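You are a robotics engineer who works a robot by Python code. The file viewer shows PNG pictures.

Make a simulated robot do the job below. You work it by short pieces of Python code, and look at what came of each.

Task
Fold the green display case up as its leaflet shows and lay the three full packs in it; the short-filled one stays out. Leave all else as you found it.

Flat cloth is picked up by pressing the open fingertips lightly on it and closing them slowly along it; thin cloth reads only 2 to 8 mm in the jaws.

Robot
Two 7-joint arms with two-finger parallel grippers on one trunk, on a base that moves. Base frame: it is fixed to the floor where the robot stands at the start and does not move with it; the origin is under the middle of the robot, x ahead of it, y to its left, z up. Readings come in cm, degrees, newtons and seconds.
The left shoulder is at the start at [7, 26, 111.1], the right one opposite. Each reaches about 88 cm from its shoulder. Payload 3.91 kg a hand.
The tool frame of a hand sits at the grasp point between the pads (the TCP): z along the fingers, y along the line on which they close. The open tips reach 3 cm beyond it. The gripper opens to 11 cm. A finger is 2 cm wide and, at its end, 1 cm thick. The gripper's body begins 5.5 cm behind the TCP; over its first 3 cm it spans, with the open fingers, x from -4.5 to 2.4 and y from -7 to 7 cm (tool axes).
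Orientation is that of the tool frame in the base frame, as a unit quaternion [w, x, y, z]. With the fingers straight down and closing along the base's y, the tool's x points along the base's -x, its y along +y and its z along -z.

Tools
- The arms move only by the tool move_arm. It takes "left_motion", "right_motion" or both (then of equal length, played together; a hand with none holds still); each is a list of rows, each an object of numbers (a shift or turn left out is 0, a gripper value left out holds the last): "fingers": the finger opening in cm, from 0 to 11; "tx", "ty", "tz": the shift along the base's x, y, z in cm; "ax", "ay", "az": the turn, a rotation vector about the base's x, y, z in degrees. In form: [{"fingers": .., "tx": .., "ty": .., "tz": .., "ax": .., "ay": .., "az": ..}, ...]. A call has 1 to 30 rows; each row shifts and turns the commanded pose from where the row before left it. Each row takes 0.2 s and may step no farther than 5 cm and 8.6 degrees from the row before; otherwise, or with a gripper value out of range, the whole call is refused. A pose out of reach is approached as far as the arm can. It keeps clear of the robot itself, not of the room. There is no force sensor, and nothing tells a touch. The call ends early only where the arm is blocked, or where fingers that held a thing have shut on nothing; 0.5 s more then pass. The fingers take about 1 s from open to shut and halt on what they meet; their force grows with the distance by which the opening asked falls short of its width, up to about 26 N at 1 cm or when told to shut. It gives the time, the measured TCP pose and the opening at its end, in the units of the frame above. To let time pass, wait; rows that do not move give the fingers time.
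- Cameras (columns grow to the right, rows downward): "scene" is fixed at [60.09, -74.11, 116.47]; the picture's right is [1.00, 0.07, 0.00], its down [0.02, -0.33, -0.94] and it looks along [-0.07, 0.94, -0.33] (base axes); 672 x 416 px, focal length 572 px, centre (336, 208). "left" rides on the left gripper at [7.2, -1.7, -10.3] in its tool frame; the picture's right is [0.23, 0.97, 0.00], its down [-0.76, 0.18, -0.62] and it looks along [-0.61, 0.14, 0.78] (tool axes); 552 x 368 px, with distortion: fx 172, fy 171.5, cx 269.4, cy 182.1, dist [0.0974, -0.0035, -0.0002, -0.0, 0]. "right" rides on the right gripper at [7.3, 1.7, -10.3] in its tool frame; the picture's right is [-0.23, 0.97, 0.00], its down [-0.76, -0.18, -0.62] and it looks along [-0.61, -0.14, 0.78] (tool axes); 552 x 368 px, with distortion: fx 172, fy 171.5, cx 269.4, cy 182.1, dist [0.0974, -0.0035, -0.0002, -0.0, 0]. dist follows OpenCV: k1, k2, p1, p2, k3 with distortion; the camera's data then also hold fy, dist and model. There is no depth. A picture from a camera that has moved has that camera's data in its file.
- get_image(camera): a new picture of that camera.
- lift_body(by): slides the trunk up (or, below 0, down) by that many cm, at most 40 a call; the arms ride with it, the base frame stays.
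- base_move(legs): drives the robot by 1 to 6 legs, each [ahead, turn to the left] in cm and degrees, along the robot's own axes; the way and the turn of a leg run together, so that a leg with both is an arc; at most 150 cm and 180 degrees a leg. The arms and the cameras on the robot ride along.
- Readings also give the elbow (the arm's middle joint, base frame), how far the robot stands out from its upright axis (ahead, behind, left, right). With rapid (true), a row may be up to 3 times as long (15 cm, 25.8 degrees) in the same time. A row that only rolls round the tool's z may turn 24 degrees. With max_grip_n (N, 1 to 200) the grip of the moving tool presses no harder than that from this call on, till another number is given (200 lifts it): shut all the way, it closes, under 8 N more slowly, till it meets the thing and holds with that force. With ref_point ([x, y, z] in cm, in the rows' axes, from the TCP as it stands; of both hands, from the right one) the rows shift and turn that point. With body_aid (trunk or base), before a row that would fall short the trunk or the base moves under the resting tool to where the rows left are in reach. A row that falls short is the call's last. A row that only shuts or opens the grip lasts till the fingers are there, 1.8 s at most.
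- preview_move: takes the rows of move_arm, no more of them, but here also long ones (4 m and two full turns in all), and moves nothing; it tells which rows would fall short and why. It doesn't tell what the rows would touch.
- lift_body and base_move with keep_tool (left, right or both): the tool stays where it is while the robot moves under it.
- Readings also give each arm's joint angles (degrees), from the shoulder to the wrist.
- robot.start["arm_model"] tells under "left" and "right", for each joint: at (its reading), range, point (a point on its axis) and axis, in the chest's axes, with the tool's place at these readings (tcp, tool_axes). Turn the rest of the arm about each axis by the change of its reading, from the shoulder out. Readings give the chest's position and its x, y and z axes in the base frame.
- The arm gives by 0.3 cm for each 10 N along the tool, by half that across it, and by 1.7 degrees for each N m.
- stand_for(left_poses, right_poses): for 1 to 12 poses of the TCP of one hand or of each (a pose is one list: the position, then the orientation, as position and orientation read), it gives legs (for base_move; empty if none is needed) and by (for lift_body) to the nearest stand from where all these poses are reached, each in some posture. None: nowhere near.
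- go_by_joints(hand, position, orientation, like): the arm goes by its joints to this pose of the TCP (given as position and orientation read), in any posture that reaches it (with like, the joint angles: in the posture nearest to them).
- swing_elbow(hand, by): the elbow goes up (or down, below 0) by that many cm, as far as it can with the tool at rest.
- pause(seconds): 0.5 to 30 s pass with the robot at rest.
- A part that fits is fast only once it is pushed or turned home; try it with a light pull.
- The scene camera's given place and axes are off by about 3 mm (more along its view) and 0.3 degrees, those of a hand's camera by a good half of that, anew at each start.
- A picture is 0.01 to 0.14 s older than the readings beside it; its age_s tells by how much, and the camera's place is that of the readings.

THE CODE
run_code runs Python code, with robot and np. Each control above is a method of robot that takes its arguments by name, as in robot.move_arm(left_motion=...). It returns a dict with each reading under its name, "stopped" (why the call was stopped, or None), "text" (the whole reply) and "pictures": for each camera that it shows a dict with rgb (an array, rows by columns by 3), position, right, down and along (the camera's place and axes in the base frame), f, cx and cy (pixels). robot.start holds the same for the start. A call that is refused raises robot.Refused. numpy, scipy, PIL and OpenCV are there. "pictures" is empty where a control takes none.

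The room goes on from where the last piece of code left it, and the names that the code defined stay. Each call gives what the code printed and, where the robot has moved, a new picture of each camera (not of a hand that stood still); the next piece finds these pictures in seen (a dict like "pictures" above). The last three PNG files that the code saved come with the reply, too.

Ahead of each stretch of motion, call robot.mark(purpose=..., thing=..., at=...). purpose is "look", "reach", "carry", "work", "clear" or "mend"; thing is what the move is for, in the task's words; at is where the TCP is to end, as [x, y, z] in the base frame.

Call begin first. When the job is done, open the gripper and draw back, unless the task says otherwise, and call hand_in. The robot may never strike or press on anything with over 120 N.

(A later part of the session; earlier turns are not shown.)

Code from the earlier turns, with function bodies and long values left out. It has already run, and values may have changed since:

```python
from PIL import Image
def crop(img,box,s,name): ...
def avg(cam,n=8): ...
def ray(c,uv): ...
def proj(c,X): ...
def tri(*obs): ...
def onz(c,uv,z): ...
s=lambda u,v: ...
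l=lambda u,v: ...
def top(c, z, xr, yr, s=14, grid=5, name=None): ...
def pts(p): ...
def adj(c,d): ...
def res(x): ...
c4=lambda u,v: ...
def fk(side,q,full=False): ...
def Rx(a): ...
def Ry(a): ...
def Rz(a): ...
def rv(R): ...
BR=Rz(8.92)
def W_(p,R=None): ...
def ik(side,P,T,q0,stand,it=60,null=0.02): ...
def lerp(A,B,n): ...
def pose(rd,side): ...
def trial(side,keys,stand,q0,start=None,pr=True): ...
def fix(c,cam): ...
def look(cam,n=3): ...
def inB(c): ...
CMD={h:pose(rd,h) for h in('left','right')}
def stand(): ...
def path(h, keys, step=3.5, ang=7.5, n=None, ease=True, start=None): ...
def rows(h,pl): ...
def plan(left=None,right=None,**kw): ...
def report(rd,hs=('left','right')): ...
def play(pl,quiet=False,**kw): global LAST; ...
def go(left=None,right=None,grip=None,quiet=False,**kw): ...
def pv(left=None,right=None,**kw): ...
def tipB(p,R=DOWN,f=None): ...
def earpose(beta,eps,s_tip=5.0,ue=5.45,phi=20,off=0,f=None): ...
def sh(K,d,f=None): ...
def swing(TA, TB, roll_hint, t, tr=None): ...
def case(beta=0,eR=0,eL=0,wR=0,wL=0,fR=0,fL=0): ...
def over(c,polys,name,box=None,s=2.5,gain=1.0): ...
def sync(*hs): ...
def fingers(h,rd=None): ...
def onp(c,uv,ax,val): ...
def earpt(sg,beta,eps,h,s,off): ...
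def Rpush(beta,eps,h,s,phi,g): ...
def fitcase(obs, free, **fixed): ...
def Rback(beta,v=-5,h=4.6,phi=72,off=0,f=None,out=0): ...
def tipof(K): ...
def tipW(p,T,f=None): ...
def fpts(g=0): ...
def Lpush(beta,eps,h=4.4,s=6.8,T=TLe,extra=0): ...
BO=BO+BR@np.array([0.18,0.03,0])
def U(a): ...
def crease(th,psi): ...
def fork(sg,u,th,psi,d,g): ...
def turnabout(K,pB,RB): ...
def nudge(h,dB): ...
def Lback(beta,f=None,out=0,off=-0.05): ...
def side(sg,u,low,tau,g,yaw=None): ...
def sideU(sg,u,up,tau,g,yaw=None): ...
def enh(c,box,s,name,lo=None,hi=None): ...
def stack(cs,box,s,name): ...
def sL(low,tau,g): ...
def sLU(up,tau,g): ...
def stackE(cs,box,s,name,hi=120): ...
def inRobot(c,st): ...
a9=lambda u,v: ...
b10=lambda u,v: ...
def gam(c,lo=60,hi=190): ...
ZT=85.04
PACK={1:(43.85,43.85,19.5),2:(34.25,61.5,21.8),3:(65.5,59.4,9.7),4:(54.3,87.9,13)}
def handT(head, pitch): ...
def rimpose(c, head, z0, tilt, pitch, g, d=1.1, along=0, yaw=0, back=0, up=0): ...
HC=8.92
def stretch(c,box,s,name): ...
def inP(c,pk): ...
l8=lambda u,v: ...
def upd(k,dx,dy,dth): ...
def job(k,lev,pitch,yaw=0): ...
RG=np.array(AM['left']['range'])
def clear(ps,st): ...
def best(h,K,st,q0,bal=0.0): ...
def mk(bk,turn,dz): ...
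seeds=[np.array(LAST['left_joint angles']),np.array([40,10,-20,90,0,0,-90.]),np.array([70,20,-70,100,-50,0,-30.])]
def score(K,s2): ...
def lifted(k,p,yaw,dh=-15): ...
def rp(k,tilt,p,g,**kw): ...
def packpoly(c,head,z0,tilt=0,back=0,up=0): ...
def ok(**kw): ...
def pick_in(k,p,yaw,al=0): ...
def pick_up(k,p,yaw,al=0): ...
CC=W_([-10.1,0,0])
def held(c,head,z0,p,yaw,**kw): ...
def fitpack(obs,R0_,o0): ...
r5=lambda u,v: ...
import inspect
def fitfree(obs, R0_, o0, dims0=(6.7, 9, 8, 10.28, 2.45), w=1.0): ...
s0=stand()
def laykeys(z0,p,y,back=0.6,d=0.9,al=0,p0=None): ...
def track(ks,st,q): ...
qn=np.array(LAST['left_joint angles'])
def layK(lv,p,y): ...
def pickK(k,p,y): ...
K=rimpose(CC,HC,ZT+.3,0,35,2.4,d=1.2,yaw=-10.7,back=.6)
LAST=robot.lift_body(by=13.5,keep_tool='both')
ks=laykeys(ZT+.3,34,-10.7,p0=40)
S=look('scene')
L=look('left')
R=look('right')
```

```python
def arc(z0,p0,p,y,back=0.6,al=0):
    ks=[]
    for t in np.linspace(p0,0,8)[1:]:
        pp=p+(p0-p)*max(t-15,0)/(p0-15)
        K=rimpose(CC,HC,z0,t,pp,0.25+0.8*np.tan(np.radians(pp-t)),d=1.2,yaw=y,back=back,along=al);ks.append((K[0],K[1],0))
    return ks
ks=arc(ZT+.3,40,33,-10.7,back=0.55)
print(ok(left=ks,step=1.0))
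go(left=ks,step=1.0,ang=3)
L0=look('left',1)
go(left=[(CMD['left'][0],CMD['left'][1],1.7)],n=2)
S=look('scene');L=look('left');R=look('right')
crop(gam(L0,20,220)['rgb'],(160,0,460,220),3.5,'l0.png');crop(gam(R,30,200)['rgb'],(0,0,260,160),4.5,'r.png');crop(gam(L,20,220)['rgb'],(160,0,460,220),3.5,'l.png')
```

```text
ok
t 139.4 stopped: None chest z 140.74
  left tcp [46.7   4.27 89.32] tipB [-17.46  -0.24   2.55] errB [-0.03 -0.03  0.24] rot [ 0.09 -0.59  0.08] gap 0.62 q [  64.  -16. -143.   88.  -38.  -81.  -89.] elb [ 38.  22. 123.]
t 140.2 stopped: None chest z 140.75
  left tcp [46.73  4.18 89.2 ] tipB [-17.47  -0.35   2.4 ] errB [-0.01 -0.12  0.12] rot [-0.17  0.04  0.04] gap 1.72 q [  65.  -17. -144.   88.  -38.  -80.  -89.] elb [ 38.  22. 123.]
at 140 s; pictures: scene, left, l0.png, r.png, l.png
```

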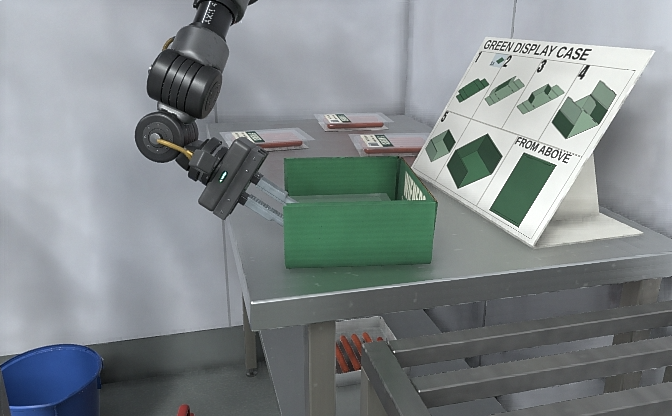

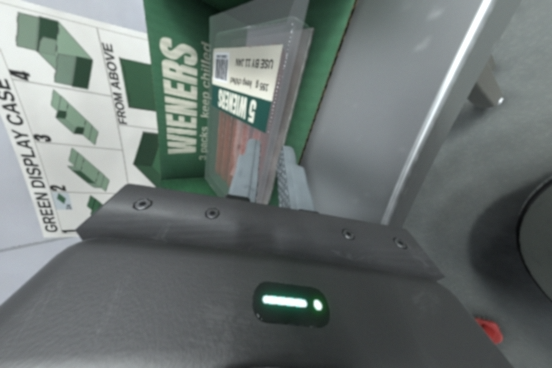

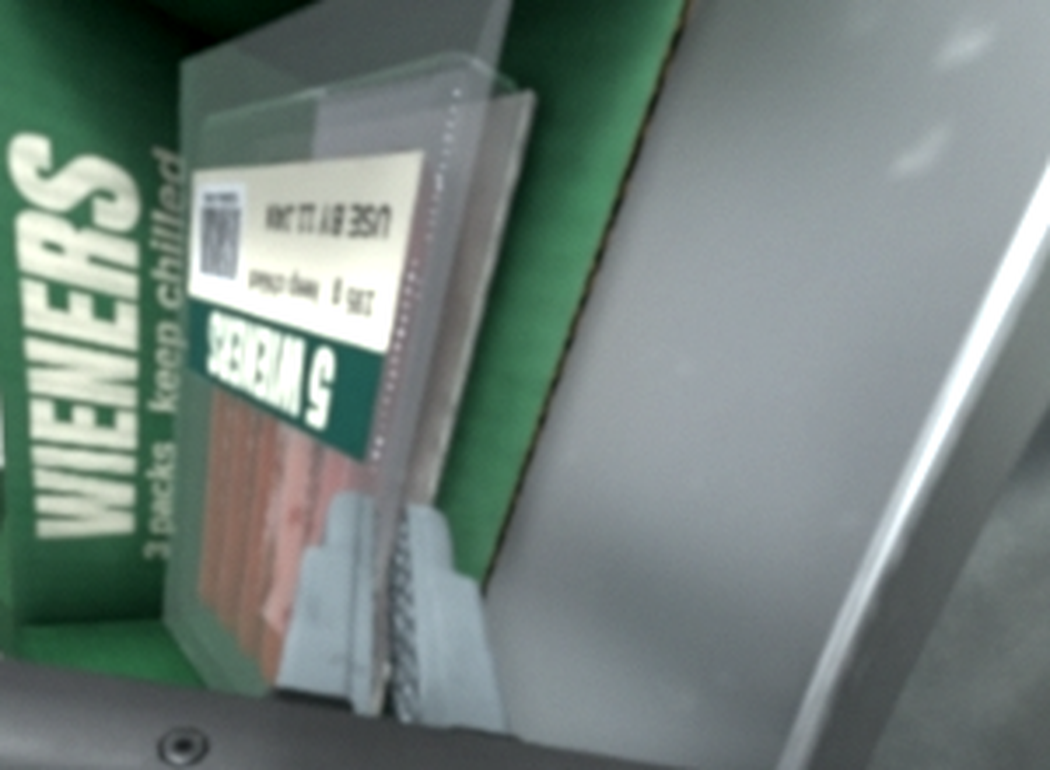

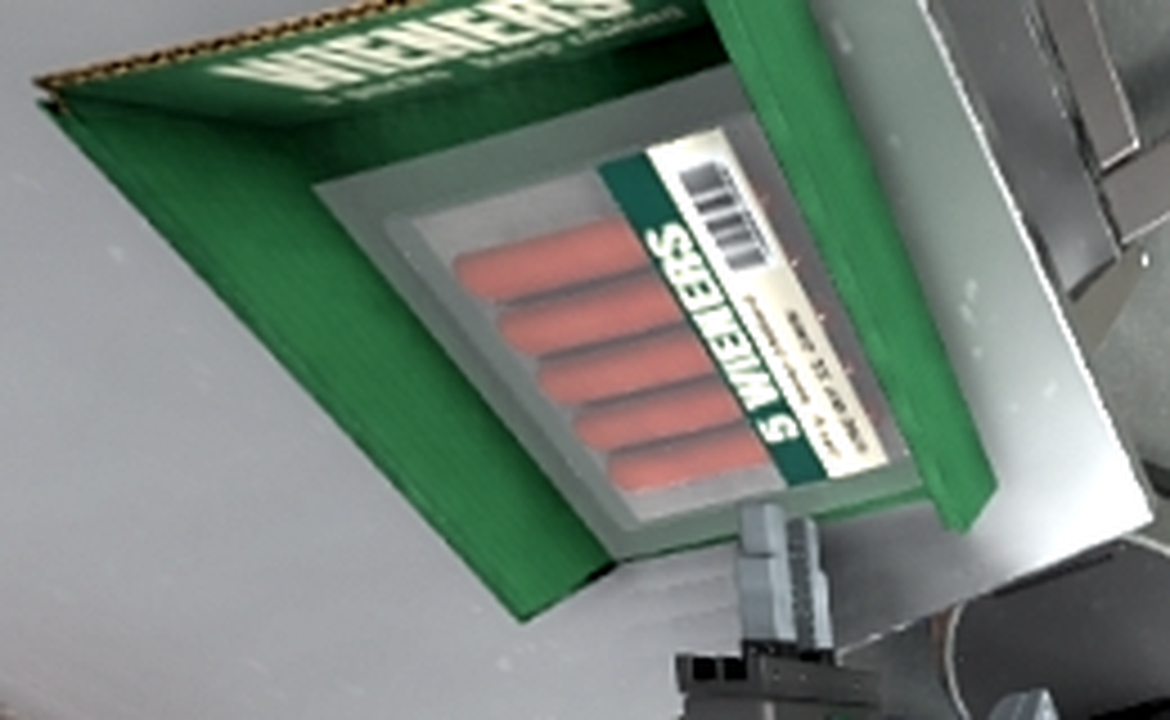

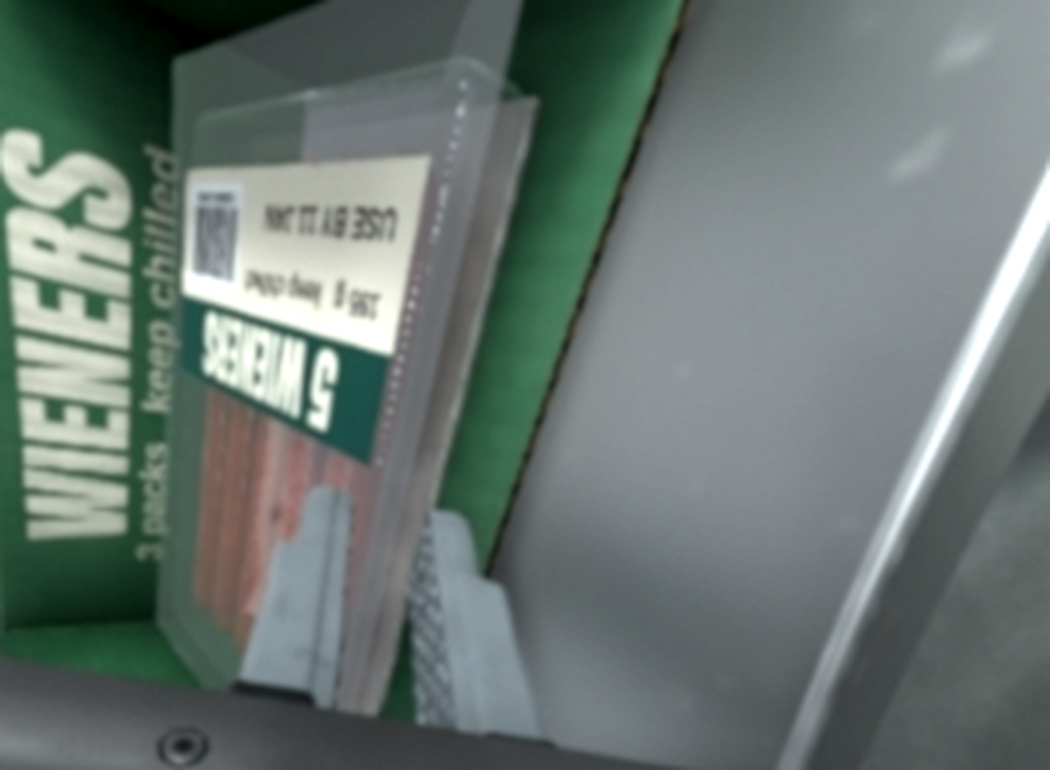

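```python
top(inB(gam(R,30,200)),2.5,(-22,3),(-14,14),34,grid=2,name='t.png')
pp={}
for k in (2,3,4):
    for n_,v in packpoly(PACK[k],PACK[k][2]+90,ZT).items():pp[n_+str(k)]=v
over(S,pp,'s.png',(205,100,445,165),6,gain=1.2)
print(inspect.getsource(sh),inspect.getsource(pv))
P,T=CMD['left']
y2=-11;p2=39
k_back=(P+BR@[-2.5,0,0.3],T,2.2)
k_up=(P+BR@[-5.5,2,7],T,2.5)
k_mid=rimpose((45,27),55,ZT,0,42,2.5,yaw=y2,up=11)
k_hov=rp(2,0,p2,2.5,back=3.5,up=5,yaw=y2)
for k in (k_back,k_up,k_mid,k_hov):print(k[0],BR.T@(k[0]+3*k[1][:,2]-BO))
for p in (36,38,40,42):
    print(p,ok(left=[k_back,k_up,k_mid,rp(2,0,p,2.5,back=3.5,up=5,yaw=y2)]+pick_in(2,p,y2)+pick_up(2,p,y2)))
```

```text
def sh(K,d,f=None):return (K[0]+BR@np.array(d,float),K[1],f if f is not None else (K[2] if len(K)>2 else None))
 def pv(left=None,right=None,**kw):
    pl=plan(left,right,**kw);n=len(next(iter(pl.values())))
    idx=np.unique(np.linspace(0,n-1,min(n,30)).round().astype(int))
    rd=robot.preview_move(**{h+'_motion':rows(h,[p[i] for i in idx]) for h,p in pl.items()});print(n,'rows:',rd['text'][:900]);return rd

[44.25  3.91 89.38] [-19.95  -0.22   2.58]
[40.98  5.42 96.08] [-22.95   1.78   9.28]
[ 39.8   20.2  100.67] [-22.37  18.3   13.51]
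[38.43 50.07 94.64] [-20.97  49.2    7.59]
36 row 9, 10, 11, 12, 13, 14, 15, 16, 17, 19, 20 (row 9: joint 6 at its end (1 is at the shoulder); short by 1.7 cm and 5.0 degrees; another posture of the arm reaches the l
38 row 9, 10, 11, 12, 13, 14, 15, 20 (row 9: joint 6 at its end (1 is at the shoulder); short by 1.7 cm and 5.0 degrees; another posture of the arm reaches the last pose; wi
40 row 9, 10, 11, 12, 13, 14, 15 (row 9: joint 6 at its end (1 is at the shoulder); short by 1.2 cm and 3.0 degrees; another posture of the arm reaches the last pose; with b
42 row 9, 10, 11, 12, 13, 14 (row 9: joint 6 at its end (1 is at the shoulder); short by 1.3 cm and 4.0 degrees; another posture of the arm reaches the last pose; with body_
at 140 s; pictures: scene, t.png, s.png
```

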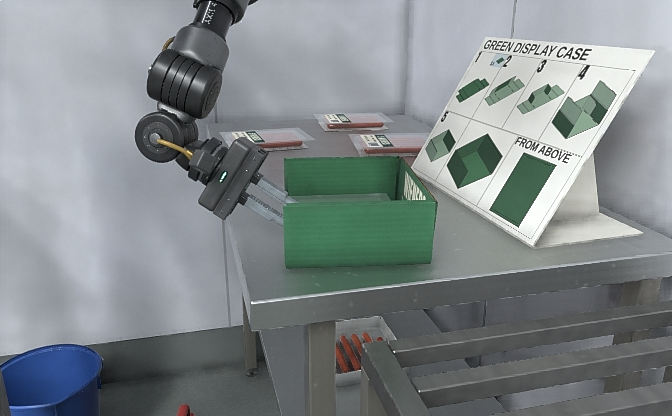

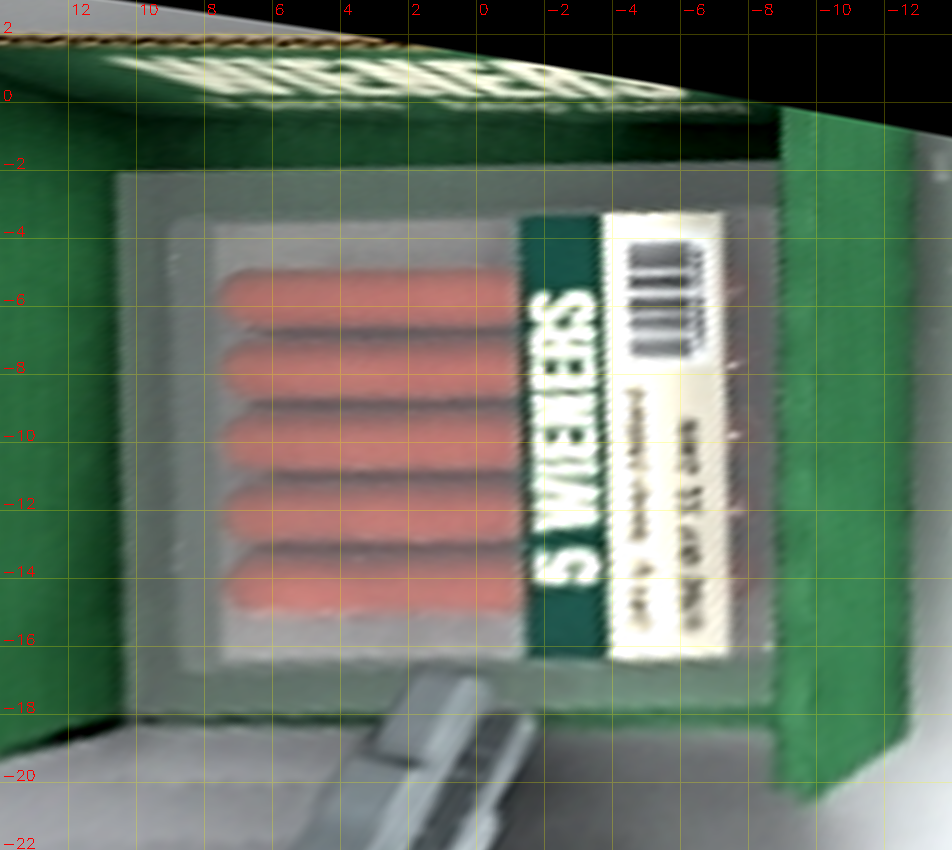

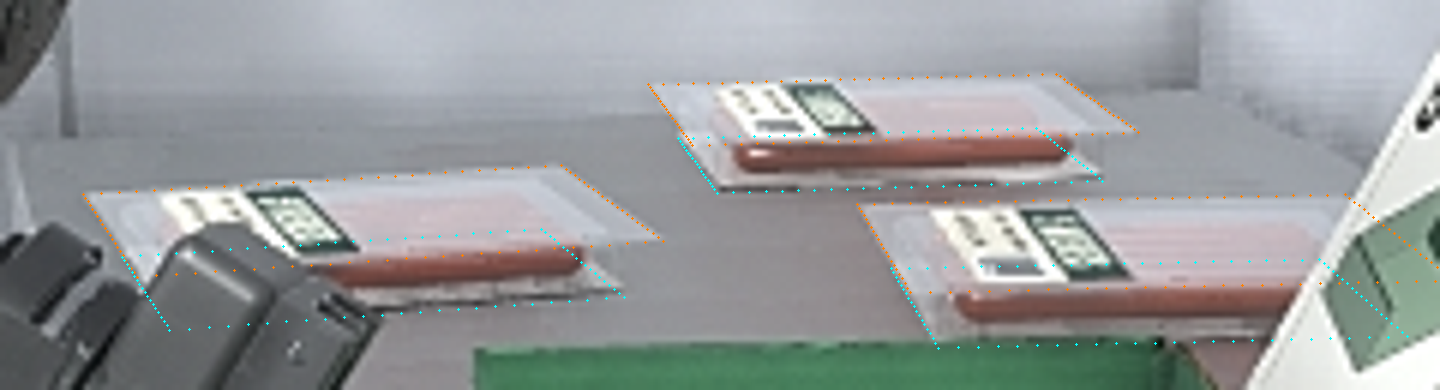

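```python
for pm,upm in ((50,11),(58,11),(50,18),(60,16)):
  for y2 in (-11,0):
    k_up=rimpose(CC,HC+3,ZT,0,40,2.5,yaw=-10.7,back=5.5,up=7.5,along=2)
    k_mid=rimpose((45,28),55,ZT,0,pm,2.5,yaw=y2,up=upm)
    k_m2=rimpose((39,49),92,ZT,0,pm-3,2.5,yaw=y2,up=upm-2)
    for p in (38,):
        print(pm,upm,y2,p,ok(left=[k_back,k_up,k_mid,k_m2,rp(2,0,p+4,2.5,back=3.5,up=5,yaw=y2)]+pick_in(2,p,y2)+pick_up(2,p,y2)))
```

```text
50 11 -11 38 row 11, 12, 13, 17 (row 11: joint 6 at its end (1 is at the shoulder); short by 1.5 cm and 3.0 degrees; another posture of the arm reaches the last pose; with body_aid th
50 11 0 38 row 9, 10, 11, 12, 13, 14, 15, 16, 17, 18, 19, 20, 21, 27 (row 9: joint 6 at its end (1 is at the shoulder); short by 1.4 cm and 4.0 degrees; another posture of the arm r
58 11 -11 38 ok
58 11 0 38 row 10, 11, 12, 13, 14, 15, 16, 17, 18, 19, 20, 21 (row 10: joint 6 at its end (1 is at the shoulder); short by 1.6 cm and 5.0 degrees; another posture of the arm reaches
50 18 -11 38 row 8, 9, 10, 11, 12, 13, 14, 15, 16, 17 (row 8: joint 6 at its end (1 is at the shoulder); short by 2.0 cm and 4.0 degrees; another posture of the arm reaches the last p
50 18 0 38 row 8, 9, 10, 11, 12, 13, 14, 15, 16, 17, 18 (row 8: joint 6 at its end (1 is at the shoulder); short by 2.5 cm and 6.0 degrees; another posture of the arm reaches the la
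60 16 -11 38 row 10, 11, 12, 13, 17 (row 10: joint 6 at its end (1 is at the shoulder); short by 2.1 cm and 5.0 degrees; another posture of the arm reaches the last pose; with body_ai
60 16 0 38 row 9, 10, 11, 12, 13, 14, 15, 16, 17, 18, 19, 20, 28 (row 9: joint 6 at its end (1 is at the shoulder); short by 2.5 cm and 6.0 degrees; another posture of the arm reach
at 140 s; pictures: scene
```

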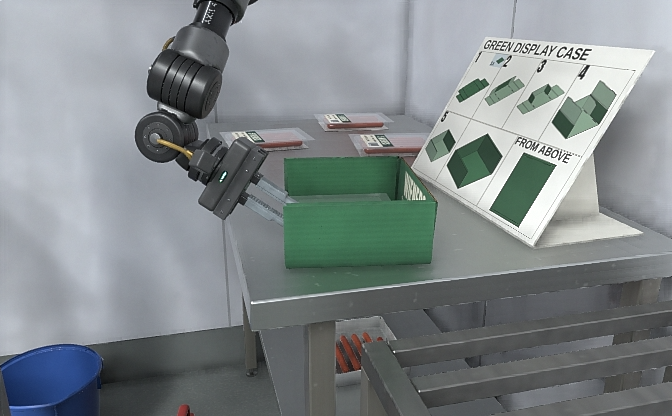

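```python
def okk(ks,h='left',n=260):
    t=robot.preview_move(**{h+'_motion':rows(h,[(k[0],k[1],2.5) for k in ks])})['text']
    return 'ok' if 'every row' in t else t[t.find('row'):][:n]
print(RG)
y2=-11;p=38
def trip(pm=58,upm=11,pc=50):
    k_up=rimpose(CC,HC+3,ZT,0,40,2.5,yaw=-10.7,back=5.5,up=7.5,along=2)
    k_mid=rimpose((45,28),55,ZT,0,pm,2.5,yaw=y2,up=upm)
    k_m2=rimpose((39,49),92,ZT,0,pm-3,2.5,yaw=y2,up=upm-2)
    c=PACK[2]
    out=[k_back,k_up,k_mid,k_m2,rp(2,0,p+4,2.5,back=3.5,up=5,yaw=y2)]
    pk=pick_in(2,p,y2)[1:]+pick_up(2,p,y2)[1::2]
    cr=[held(c,c[2]+90,ZT,41,y2,back=0.8,up=0.3),held(c,c[2]+90,ZT,pc,y2,back=4,up=3.5),held((42,45),92,ZT,pc,y2,up=8),held((51,27),52,ZT,pc,y2,up=11.3),held(CC,HC,ZT,47,y2,up=11,back=1),held(CC,HC,ZT+2.7,38,y2,back=.6)]
    return out,pk,cr,arc(ZT+2.7,38,33,y2)[2::2]
tr=trip();ks=sum(tr,[]);print(len(ks),okk(ks))
q=np.array(LAST['left_joint angles']);st=stand()
for i,K in enumerate(ks):
    a=best('left',K,st,q);q=a[0];print(i+1,K[0].round(0),q.round(0),round(a[1],2),round(a[2]),round(a[3],1),a[4].round(0))
```

```text
[[ -66.  170.]
 [ -23.  147.]
 [-147.  147.]
 [   2.  144.]
 [ -84.   84.]
 [-115.  115.]
 [-172.  172.]]
19 row 12, 13, 14, 15 (row 12: joint 6 at its end (1 is at the shoulder); short by 0.8 cm and 1.0 degrees; another posture of the arm reaches the last pose; with body_aid the robot looks for a place from which the rows are in reach)
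1 [44.  4. 89.] [  62.  -14. -140.   91.  -36.  -86.  -95.] 0.01 7 6.2 [ 37.  23. 122.]
2 [42.  5. 97.] [  53.    5. -109.  110.  -37.  -95. -125.] 0.0 20 8.0 [ 33.  34. 117.]
3 [ 40.  22. 101.] [  18.   20.  -56.  125.  -18. -112. -159.] 0.0 3 6.6 [ 15.  40. 107.]
4 [39. 41. 99.] [  15.   34.  -44.  118.   -2. -113. -153.] 0.0 2 10.0 [ 11.  48. 110.]
5 [38. 50. 95.] [  22.   37.  -51.   99.   -0. -114. -139.] 0.0 1 7.8 [ 13.  50. 112.]
6 [38. 52. 89.] [  22.   34.  -51.   87.  -17. -108. -123.] 0.0 7 3.8 [ 13.  49. 111.]
7 [37. 53. 89.] [  21.   36.  -50.   87.  -17. -106. -123.] 0.0 9 3.9 [ 13.  50. 112.]
8 [37. 54. 90.] [  22.   38.  -54.   90.   -6. -107. -131.] 0.0 8 4.2 [ 13.  50. 112.]
9 [37. 54. 93.] [  22.   41.  -53.   94.   -2. -109. -136.] 0.0 6 6.1 [ 12.  52. 113.]
10 [36. 56. 95.] [  21.   43.  -51.   98.   -0. -111. -140.] 0.0 4 8.0 [ 11.  53. 114.]
11 [36. 57. 98.] [  17.   45.  -41.  104.    1. -112. -146.] 0.0 3 10.7 [  9.  53. 114.]
12 [ 36.  56. 103.] [  11.   40.  -22.  113.   -0. -115. -159.] 0.18 0 11.9 [  7.  51. 112.]
13 [ 42.  43. 107.] [  20.   37.  -40.  124.   -0. -115. -162.] 2.61 0 12.1 [ 13.  50. 112.]
14 [ 50.  26. 111.] [  20.    4.  -25.  122.  -45. -115. -172.] 0.6 0 4.3 [ 20.  31. 106.]
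15 [ 53.   5. 110.] [  24.  -12.  -32.  109.  -75.  -97. -172.] 0.07 0 -0.2 [ 24.  22. 108.]
16 [ 51.   5. 100.] [  64.    4. -111.  103.  -29.  -80. -132.] 0.0 27 10.2 [ 37.  34. 123.]
17 [49.  5. 97.] [  67.   -3. -127.  102.  -22.  -84. -122.] 0.0 20 9.4 [ 39.  30. 125.]
18 [47.  4. 94.] [  67.   -8. -133.   98.  -30.  -85. -107.] 0.0 14 8.5 [ 39.  27. 124.]
19 [47.  4. 91.] [  66.  -11. -139.   94.  -29.  -84. -103.] 0.01 8 7.8 [ 39.  25. 124.]
at 140 s; pictures: scene
```

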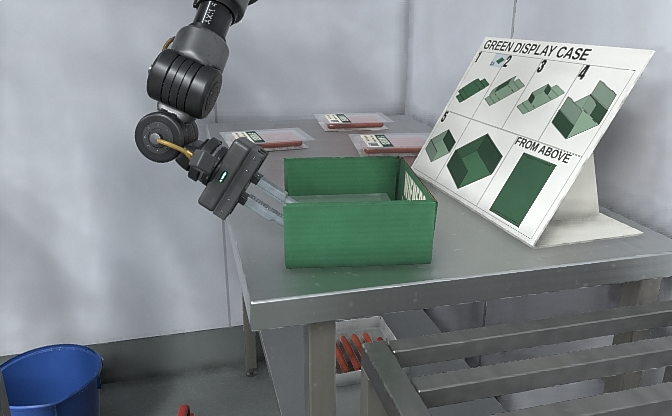

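```python
c=PACK[2]
def carry2(p1,p2,p3,p4):
    return [held(c,c[2]+90,ZT,41,y2,back=0.8,up=0.3),held(c,c[2]+90,ZT,p1,y2,back=4,up=2.5),held((44,46),90,ZT,p2,y2,up=6),held((53,27),50,ZT,p3,y2,up=10.8),held(CC,HC,ZT,p4,y2,up=10.8,back=1.2),held(CC,HC,ZT+2.7,38,y2,back=.6)]
for a in ((52,60,58,50),(54,64,62,54),(56,66,66,58),(56,68,70,62)):
    print(a,okk(tr[0]+tr[1]+carry2(*a)+tr[3],n=120))
# high-elbow way
for up,pm in ((14,55),(20,55),(20,65),(12,70)):
    o_=[k_back,rimpose(CC,HC,ZT,0,pm,2.5,yaw=-10.7,back=1,up=up,along=2),rimpose((50,28),55,ZT,0,pm,2.5,yaw=y2,up=up),rimpose((41,49),92,ZT,0,pm-3,2.5,yaw=y2,up=up-6),rp(2,0,p+4,2.5,back=3.5,up=5,yaw=y2)]
    print(up,pm,okk(o_+tr[1]+tr[2]+tr[3],n=120))
q=seeds[0]
for i,K in enumerate(ks[2:15]):
    a=best('left',K,st,q);q=a[0];print(i+3,K[0].round(0),q.round(0),round(a[1],2),round(a[2]),round(a[3],1),a[4].round(0))
```

```text
(52, 60, 58, 50) row 13, 14, 15, 16 (row 13: joint 6, 7 at its end (1 is at the shoulder); short by 2.3 cm and 4.0 degrees; another postu
(54, 64, 62, 54) row 13, 14, 15, 16 (row 13: joint 6, 7 at its end (1 is at the shoulder); short by 4.4 cm and 8.0 degrees; another postu
(56, 66, 66, 58) row 13, 14, 15, 16 (row 13: joint 6, 7 at its end (1 is at the shoulder); short by 5.4 cm and 10.0 degrees; another post
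(56, 68, 70, 62) row 13, 14, 15, 16 (row 13: joint 6, 7 at its end (1 is at the shoulder); short by 5.8 cm and 11.0 degrees; another post
14 55 row 2, 3, 12, 13, 14, 15 (row 2: joint 5 at its end (1 is at the shoulder); short by 1.2 cm and 2.0 degrees; another pos
20 55 row 2, 3, 4, 5, 12, 13, 14, 15 (row 2: the arm would meet the robot's body; short by 4.5 cm and 4.0 degrees; another pos
20 65 row 2, 3, 4, 5, 12, 13, 14, 15 (row 2: the arm can't take that pose from this posture; short by 7.2 cm and 11.0 degrees;
12 70 ok
3 [ 40.  22. 101.] [  91.  -16. -142.  124.  -80.  -37.    6.] 0.01 4 9.1 [ 43.  23. 139.]
4 [39. 41. 99.] [  88.   12. -143.  115.  -79.  -33.    7.] 0.0 4 14.1 [ 40.  41. 137.]
5 [38. 50. 95.] [  80.   15. -144.   90.  -83.  -23.    3.] 0.0 1 12.1 [ 38.  43. 132.]
6 [38. 52. 89.] [  69.   14. -141.   75.  -83.  -27.   -4.] 0.0 1 5.5 [ 36.  42. 125.]
7 [37. 53. 89.] [  69.   17. -140.   75.  -83.  -30.   -6.] 0.0 1 5.5 [ 35.  43. 126.]
8 [37. 54. 90.] [  71.   17. -141.   78.  -83.  -29.   -5.] 0.0 1 6.5 [ 36.  44. 126.]
9 [37. 54. 93.] [  75.   18. -143.   84.  -84.  -28.   -2.] 0.0 0 9.0 [ 36.  45. 129.]
10 [36. 56. 95.] [  79.   20. -145.   89.  -84.  -27.   -0.] 0.01 0 11.3 [ 36.  46. 131.]
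11 [36. 57. 98.] [  84.   26. -144.   97.  -84.  -29.   -1.] 0.0 0 15.2 [ 35.  49. 135.]
12 [ 36.  56. 103.] [  94.   32. -142.  108.  -81.  -27.   -3.] 0.0 3 18.0 [ 32.  52. 141.]
13 [ 42.  43. 107.] [ 101.   10. -144.  120.  -80.  -23.    5.] 0.0 3 13.7 [ 40.  40. 146.]
14 [ 50.  26. 111.] [ 107.   -8. -138.  121.  -74.  -31.  -16.] 0.0 9 10.1 [ 42.  28. 150.]
15 [ 53.   5. 110.] [  94.  -10. -117.  110.  -69.  -49.  -69.] 0.0 13 10.6 [ 43.  27. 142.]
at 140 s; pictures: scene
```

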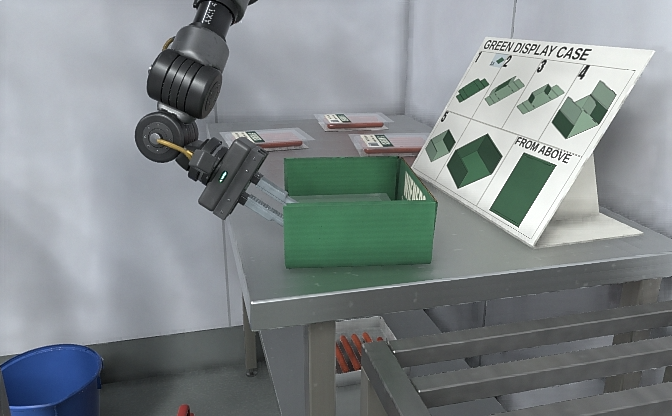

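```python
def way2(up,pm,bk=1,x1=50):
    return [k_back,rimpose(CC,HC,ZT,0,pm,2.5,yaw=-10.7,back=bk,up=up,along=2),rimpose((x1,28),55,ZT,0,pm,2.5,yaw=y2,up=up),rimpose((41,49),92,ZT,0,pm-8,2.5,yaw=y2,up=up-4),rp(2,0,p+6,2.5,back=3.5,up=5,yaw=y2)]
for a in ((12,70),(12,66),(12,62),(11,66,0,52),(12,74),(11,62,-1,54),(12,58,-3,56)):
    pl=plan(left=way2(*a),step=4.2,ang=8)['left']
    rest=[tr[1][0],tr[1][1],tr[1][-1]]+tr[2][1:]
    k=max(0,30-len(pl))
    print(a,len(pl),okk(pl+rest[:k],n=100),'|',okk(pl[1::2]+rest,n=100))
```

```text
(12, 70) 23 ok | ok
(12, 66) 22 ok | ok
(12, 62) 21 ok | ok
(11, 66, 0, 52) 22 ok | ok
(12, 74) 23 ok | ok
(11, 62, -1, 54) 21 ok | ok
(12, 58, -3, 56) 21 ok | ok
at 140 s; pictures: scene
```

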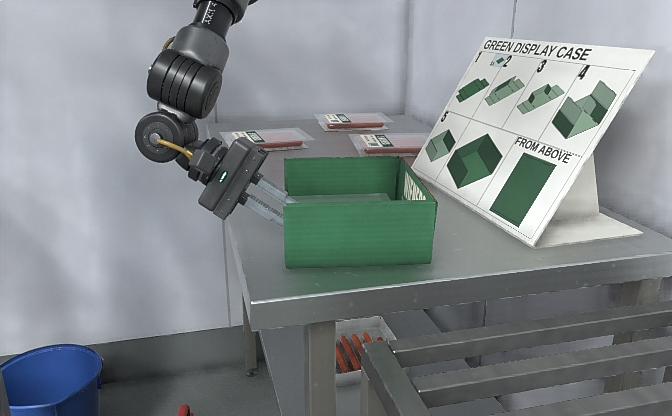

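```python
w=way2(12,66)
robot.mark(purpose='reach',thing='second full pack',at=[float(x) for x in rp(2,0,38,2.5,yaw=y2)[0]])
P,T=CMD['left']
first=[(P+BR@[-0.9,0,0.05],T,1.7),(P+BR@[-2.3,0,0.3],T,2.2)]
rest=path('left',w[1:],step=4.0,ang=7.5,start=first[-1])
pl=first+rest;print(len(pl),okk(pl))
print([ (BR.T@(k[0]+3*k[1][:,2]-BO)).round(1) for k in pl[:10]])
play({'left':pl})
L=look('left');R=look('right')
top(inP(gam(L,60,170),PACK[2]),2.45,(-13,13),(-11,11),34,grid=2,name='t.png')
top(inB(gam(R,30,200)),2.5,(-22,3),(-14,14),30,grid=2,name='r.png')
```

```text
24 ok
[array([-18.4,  -0.2,   2.3]), array([-19.8,  -0.2,   2.6]), array([-19.4,  -0.3,   3.8]), array([-18.9,  -0.2,   6.2]), array([-18.2,   0.1,   9.4]), array([-17.7,   0.6,  12. ]), array([-17.5,   1.3,  13.6]), array([-17.5,   2.2,  13.8]), array([-17.3,   3.8,  13.8]), array([-17.2,   6. ,  13.8])]
t 145.7 stopped: None chest z 140.76
  left tcp [38.1  50.18 94.81] tipB [-21.24  49.19   7.58] errB [-0.27 -0.03  0.13] rot [ 0.07 -0.17  0.13] gap 2.5 q [  82.   14. -147.   93.  -79.  -22.    4.] elb [ 38.  43. 133.]
at 146 s; pictures: scene, left, t.png, r.png
```

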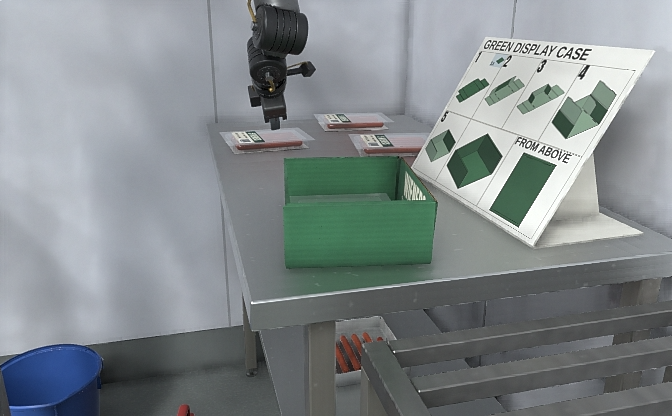

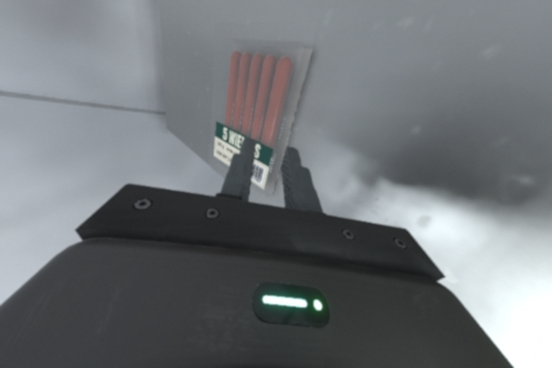

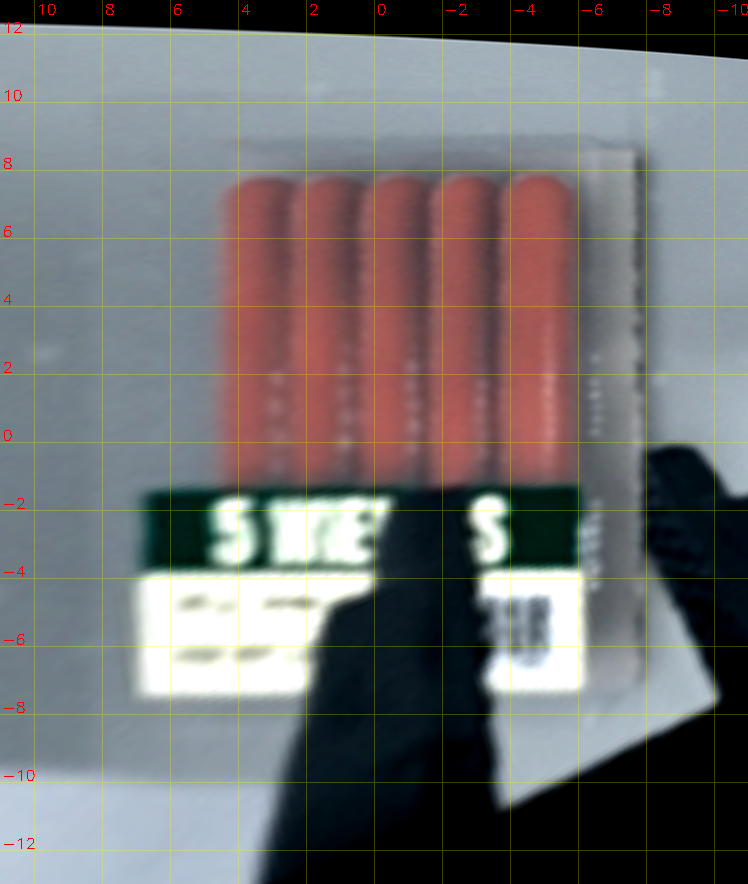

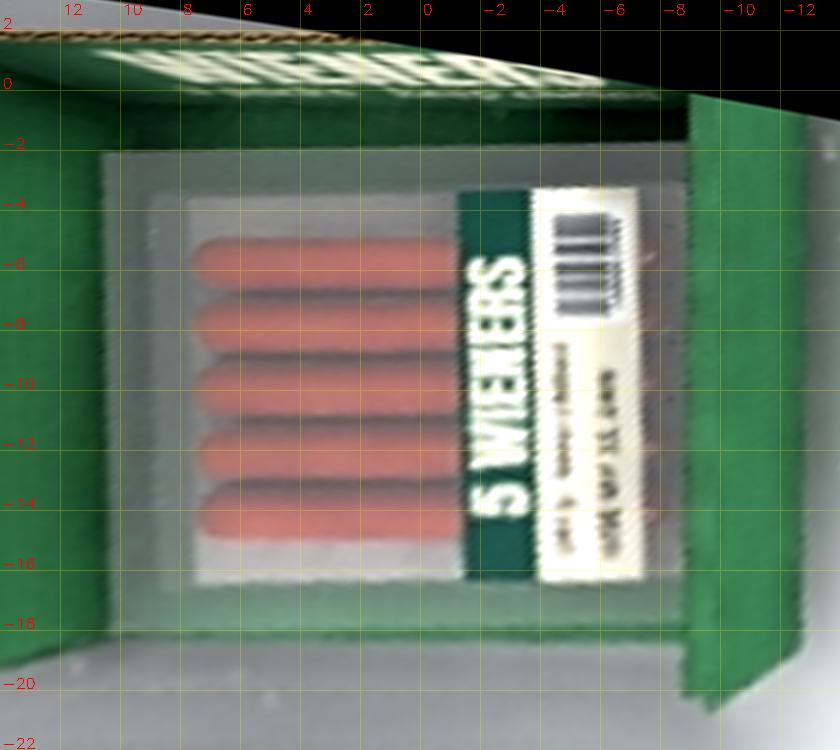

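```python
print(inP(L,PACK[2])['position'])
upd(2,0.25,0.4,0.55)
a=top(inP(gam(L,80,160),PACK[2]),2.35,(-13,13),(-11,11),28,grid=2)
b=top(inP(gam(L,80,160),PACK[2]),0.0,(-13,13),(-11,11),28,grid=2)
Image.fromarray(np.hstack([a,b])).save('t.png')
S=look('scene');pp={}
for k in (2,3,4):
    for n_,v in packpoly(PACK[k],PACK[k][2]+90,ZT).items():pp[n_+str(k)]=v
over(S,pp,'s.png',(205,100,445,165),6,gain=1.2)
c=PACK[2]
for p in (36,38,39,40):
    print(p,okk(plan(left=pick_in(2,p,y2),step=1.5)['left']+pick_up(2,p,y2)+[held(c,c[2]+90,ZT,41,y2,back=0.8,up=0.3),held(c,c[2]+90,ZT,47,y2,back=4,up=3.5)]))
```

```text
[  4.63 -19.09  19.04]
2 (np.float64(34.333574322500134), np.float64(61.96423628963993), 22.35)
36 row 15 (row 15: joint 3, 5 at its end (1 is at the shoulder); short by 0.8 cm and 1.0 degrees; another posture of the arm reaches the last pose; with body_aid the robot looks for a place from which the rows are in reach)
38 ok
39 ok
40 ok
at 146 s; pictures: scene, t.png, s.png
```

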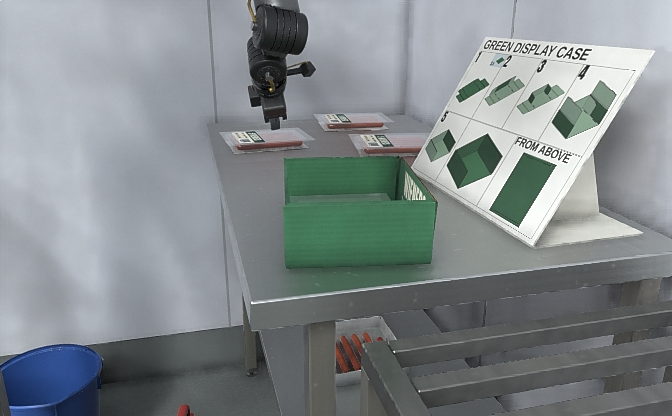

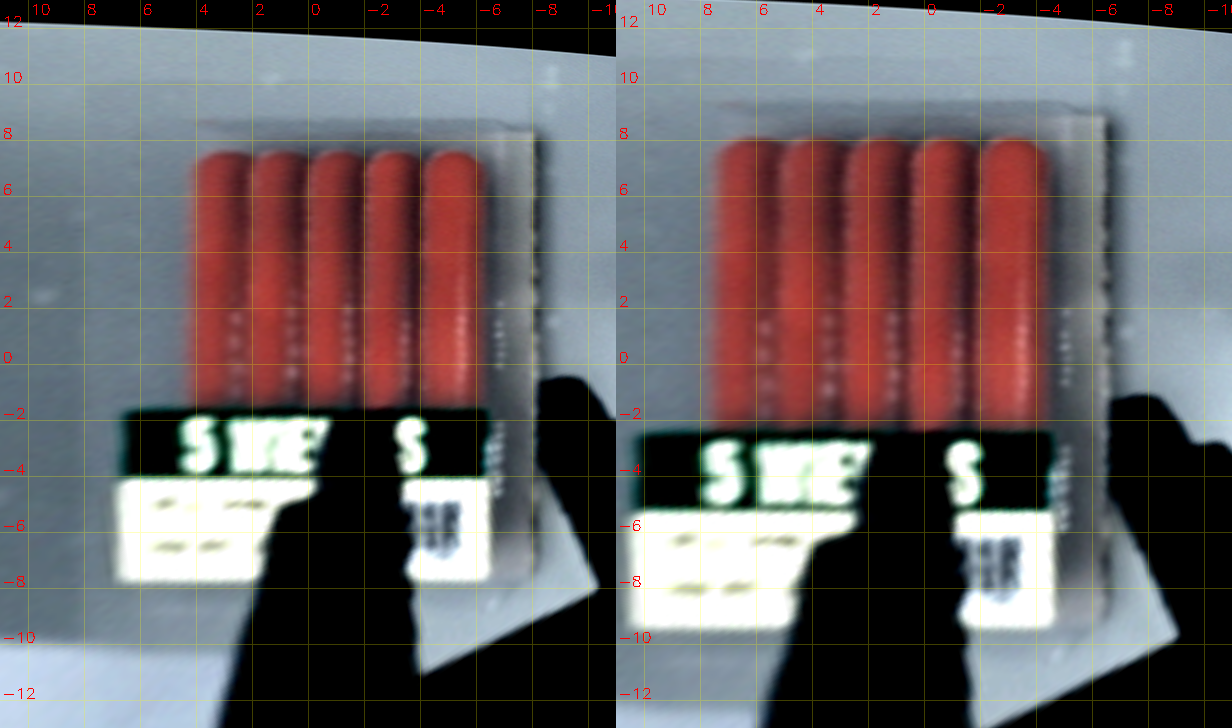

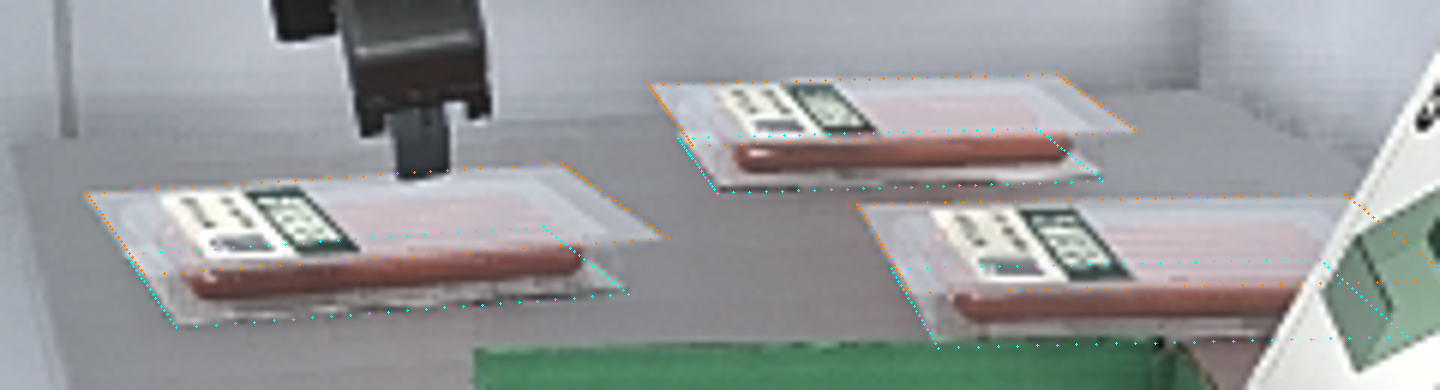

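```python
upd(2,-0.05,0.08,0);p=38.5
go(left=pick_in(2,p,y2),step=1.5)
L=look('left');S=look('scene')
over(gam(L,40,170),packpoly(PACK[2],PACK[2][2]+90,ZT),'l.png',(160,0,400,220),4)
crop(gam(S,40,220)['rgb'],(205,85,345,165),7,'s.png')
```

```text
2 (np.float64(34.25690933807315), np.float64(62.01921337725659), 22.35)
t 147.8 stopped: None chest z 140.76
  left tcp [37.08 54.01 89.38] tipB [-21.72  53.31   2.36] errB [-0.12 -0.02  0.15] rot [ 0.02 -0.07  0.11] gap 2.5 q [  72.   14. -148.   77.  -77.  -24.   -4.] elb [ 36.  42. 127.]
at 148 s; pictures: scene, left, l.png, s.png
```

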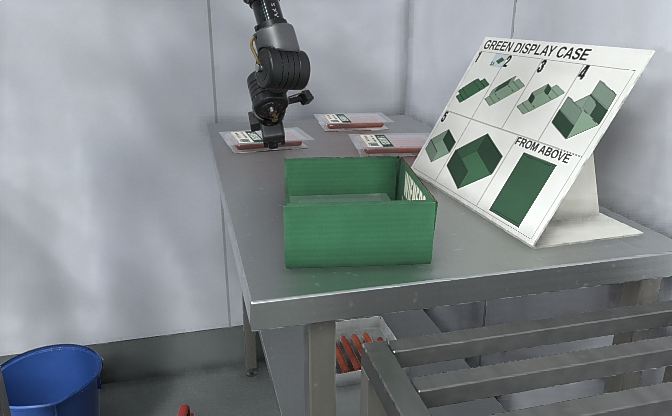

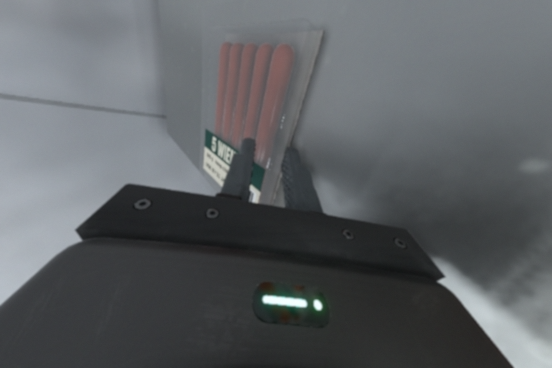

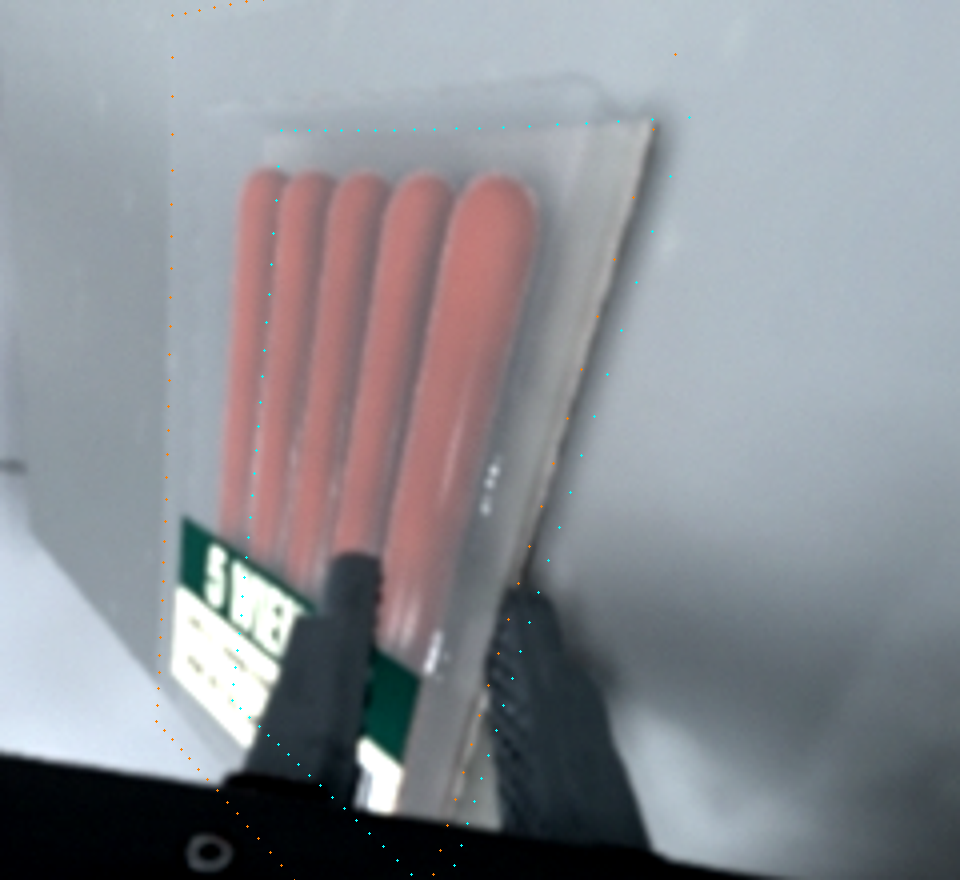

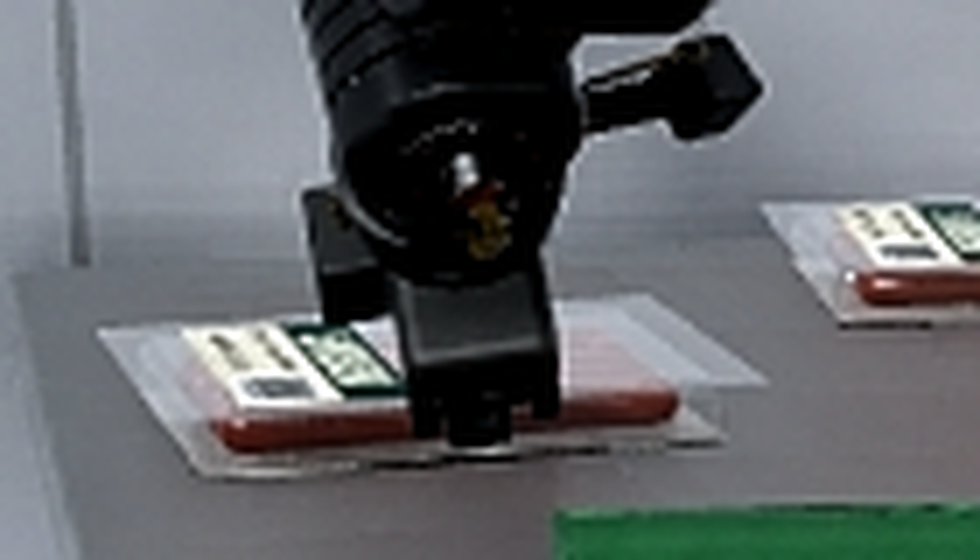

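```python
a=top(inP(gam(L,60,160),PACK[2]),2.35,(-13,13),(-11,11),28,grid=2)
b=top(inP(gam(L,60,160),PACK[2]),0.05,(-13,13),(-11,11),28,grid=2)
Image.fromarray(np.hstack([a,b])).save('t.png')
pp={}
for k in (2,):
    for n_,v in packpoly(PACK[k],PACK[k][2]+90,ZT).items():pp[n_+str(k)]=v
over(S,pp,'s.png',(205,115,325,165),10,gain=1.2)
```

```text
at 148 s; pictures: t.png, s.png
```

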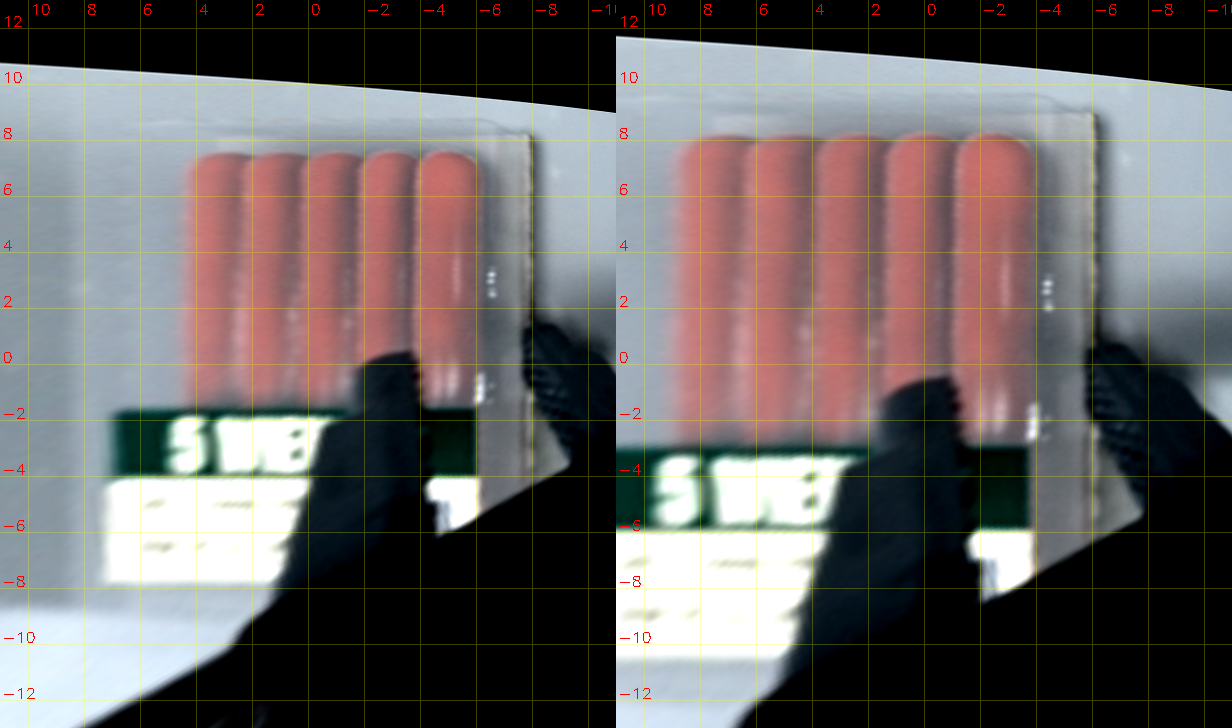

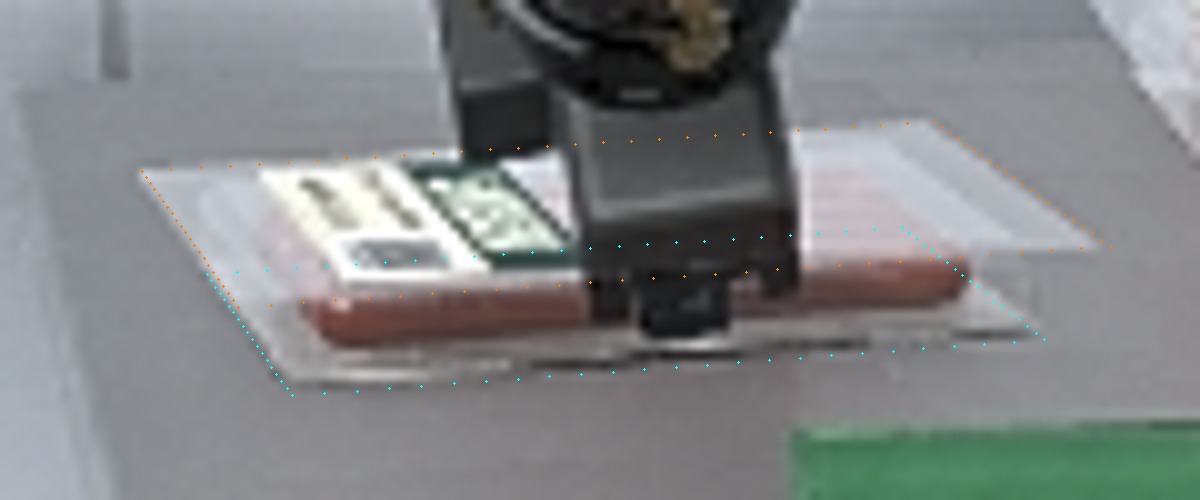

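```python
upd(2,0,0.4,0)
def pick_up2(k,p,yaw,al=0,dz=0):
    kw=dict(yaw=yaw,along=al,d=1.2)
    ks=[rp(k,0,p,1.9,up=-0.42+dz,**kw),rp(k,0,p,1.3,up=-0.35+dz,**kw)]
    for t in [1,3.5]+list(np.linspace(7.5,p,7)):
        K=rp(k,t,p,0.15+1.2*np.tan(np.radians(p-t)),up=-0.3+dz,back=-0.1,**kw);ks.append((K[0],K[1],0))
    return ks
c=PACK[2];pu=pick_up2(2,p,y2)
lift=[held(c,c[2]+90,ZT,41,y2,back=0.8,up=0.3),held(c,c[2]+90,ZT,48,y2,back=4,up=3.5)]
cr=[held((42,45),92,ZT,50,y2,up=8),held((51,27),52,ZT,50,y2,up=11.3),held(CC,HC,ZT,47,y2,up=11,back=1)]
res=okk(pu+lift+cr);print(res)
if res=='ok':
    robot.mark(purpose='carry',thing='second full pack',at=[float(x) for x in rimpose(CC,HC,ZT+2.65,0,33,.8,yaw=y2)[0]])
    play({'left':pu})
    L=look('left');S=look('scene')
    over(gam(L,40,170),packpoly(PACK[2],PACK[2][2]+90,ZT,p),'l.png',(160,0,400,220),4)
    crop(gam(S,20,220)['rgb'],(205,65,345,165),7,'s.png')
```

```text
2 (np.float64(34.104803972979866), np.float64(62.38916466852321), 22.35)
ok
t 151.1 stopped: None chest z 140.69
  left tcp [35.43 58.19 97.17] tipB [-22.71  57.69  10.14] errB [-0.06  0.12  0.2 ] rot [-0.13 -0.06  0.1 ] gap 0.25 q [  83.   24. -148.   93.  -82.  -27.   -1.] elb [ 35.  48. 133.]
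at 151 s; pictures: scene, left, l.png, s.png
```

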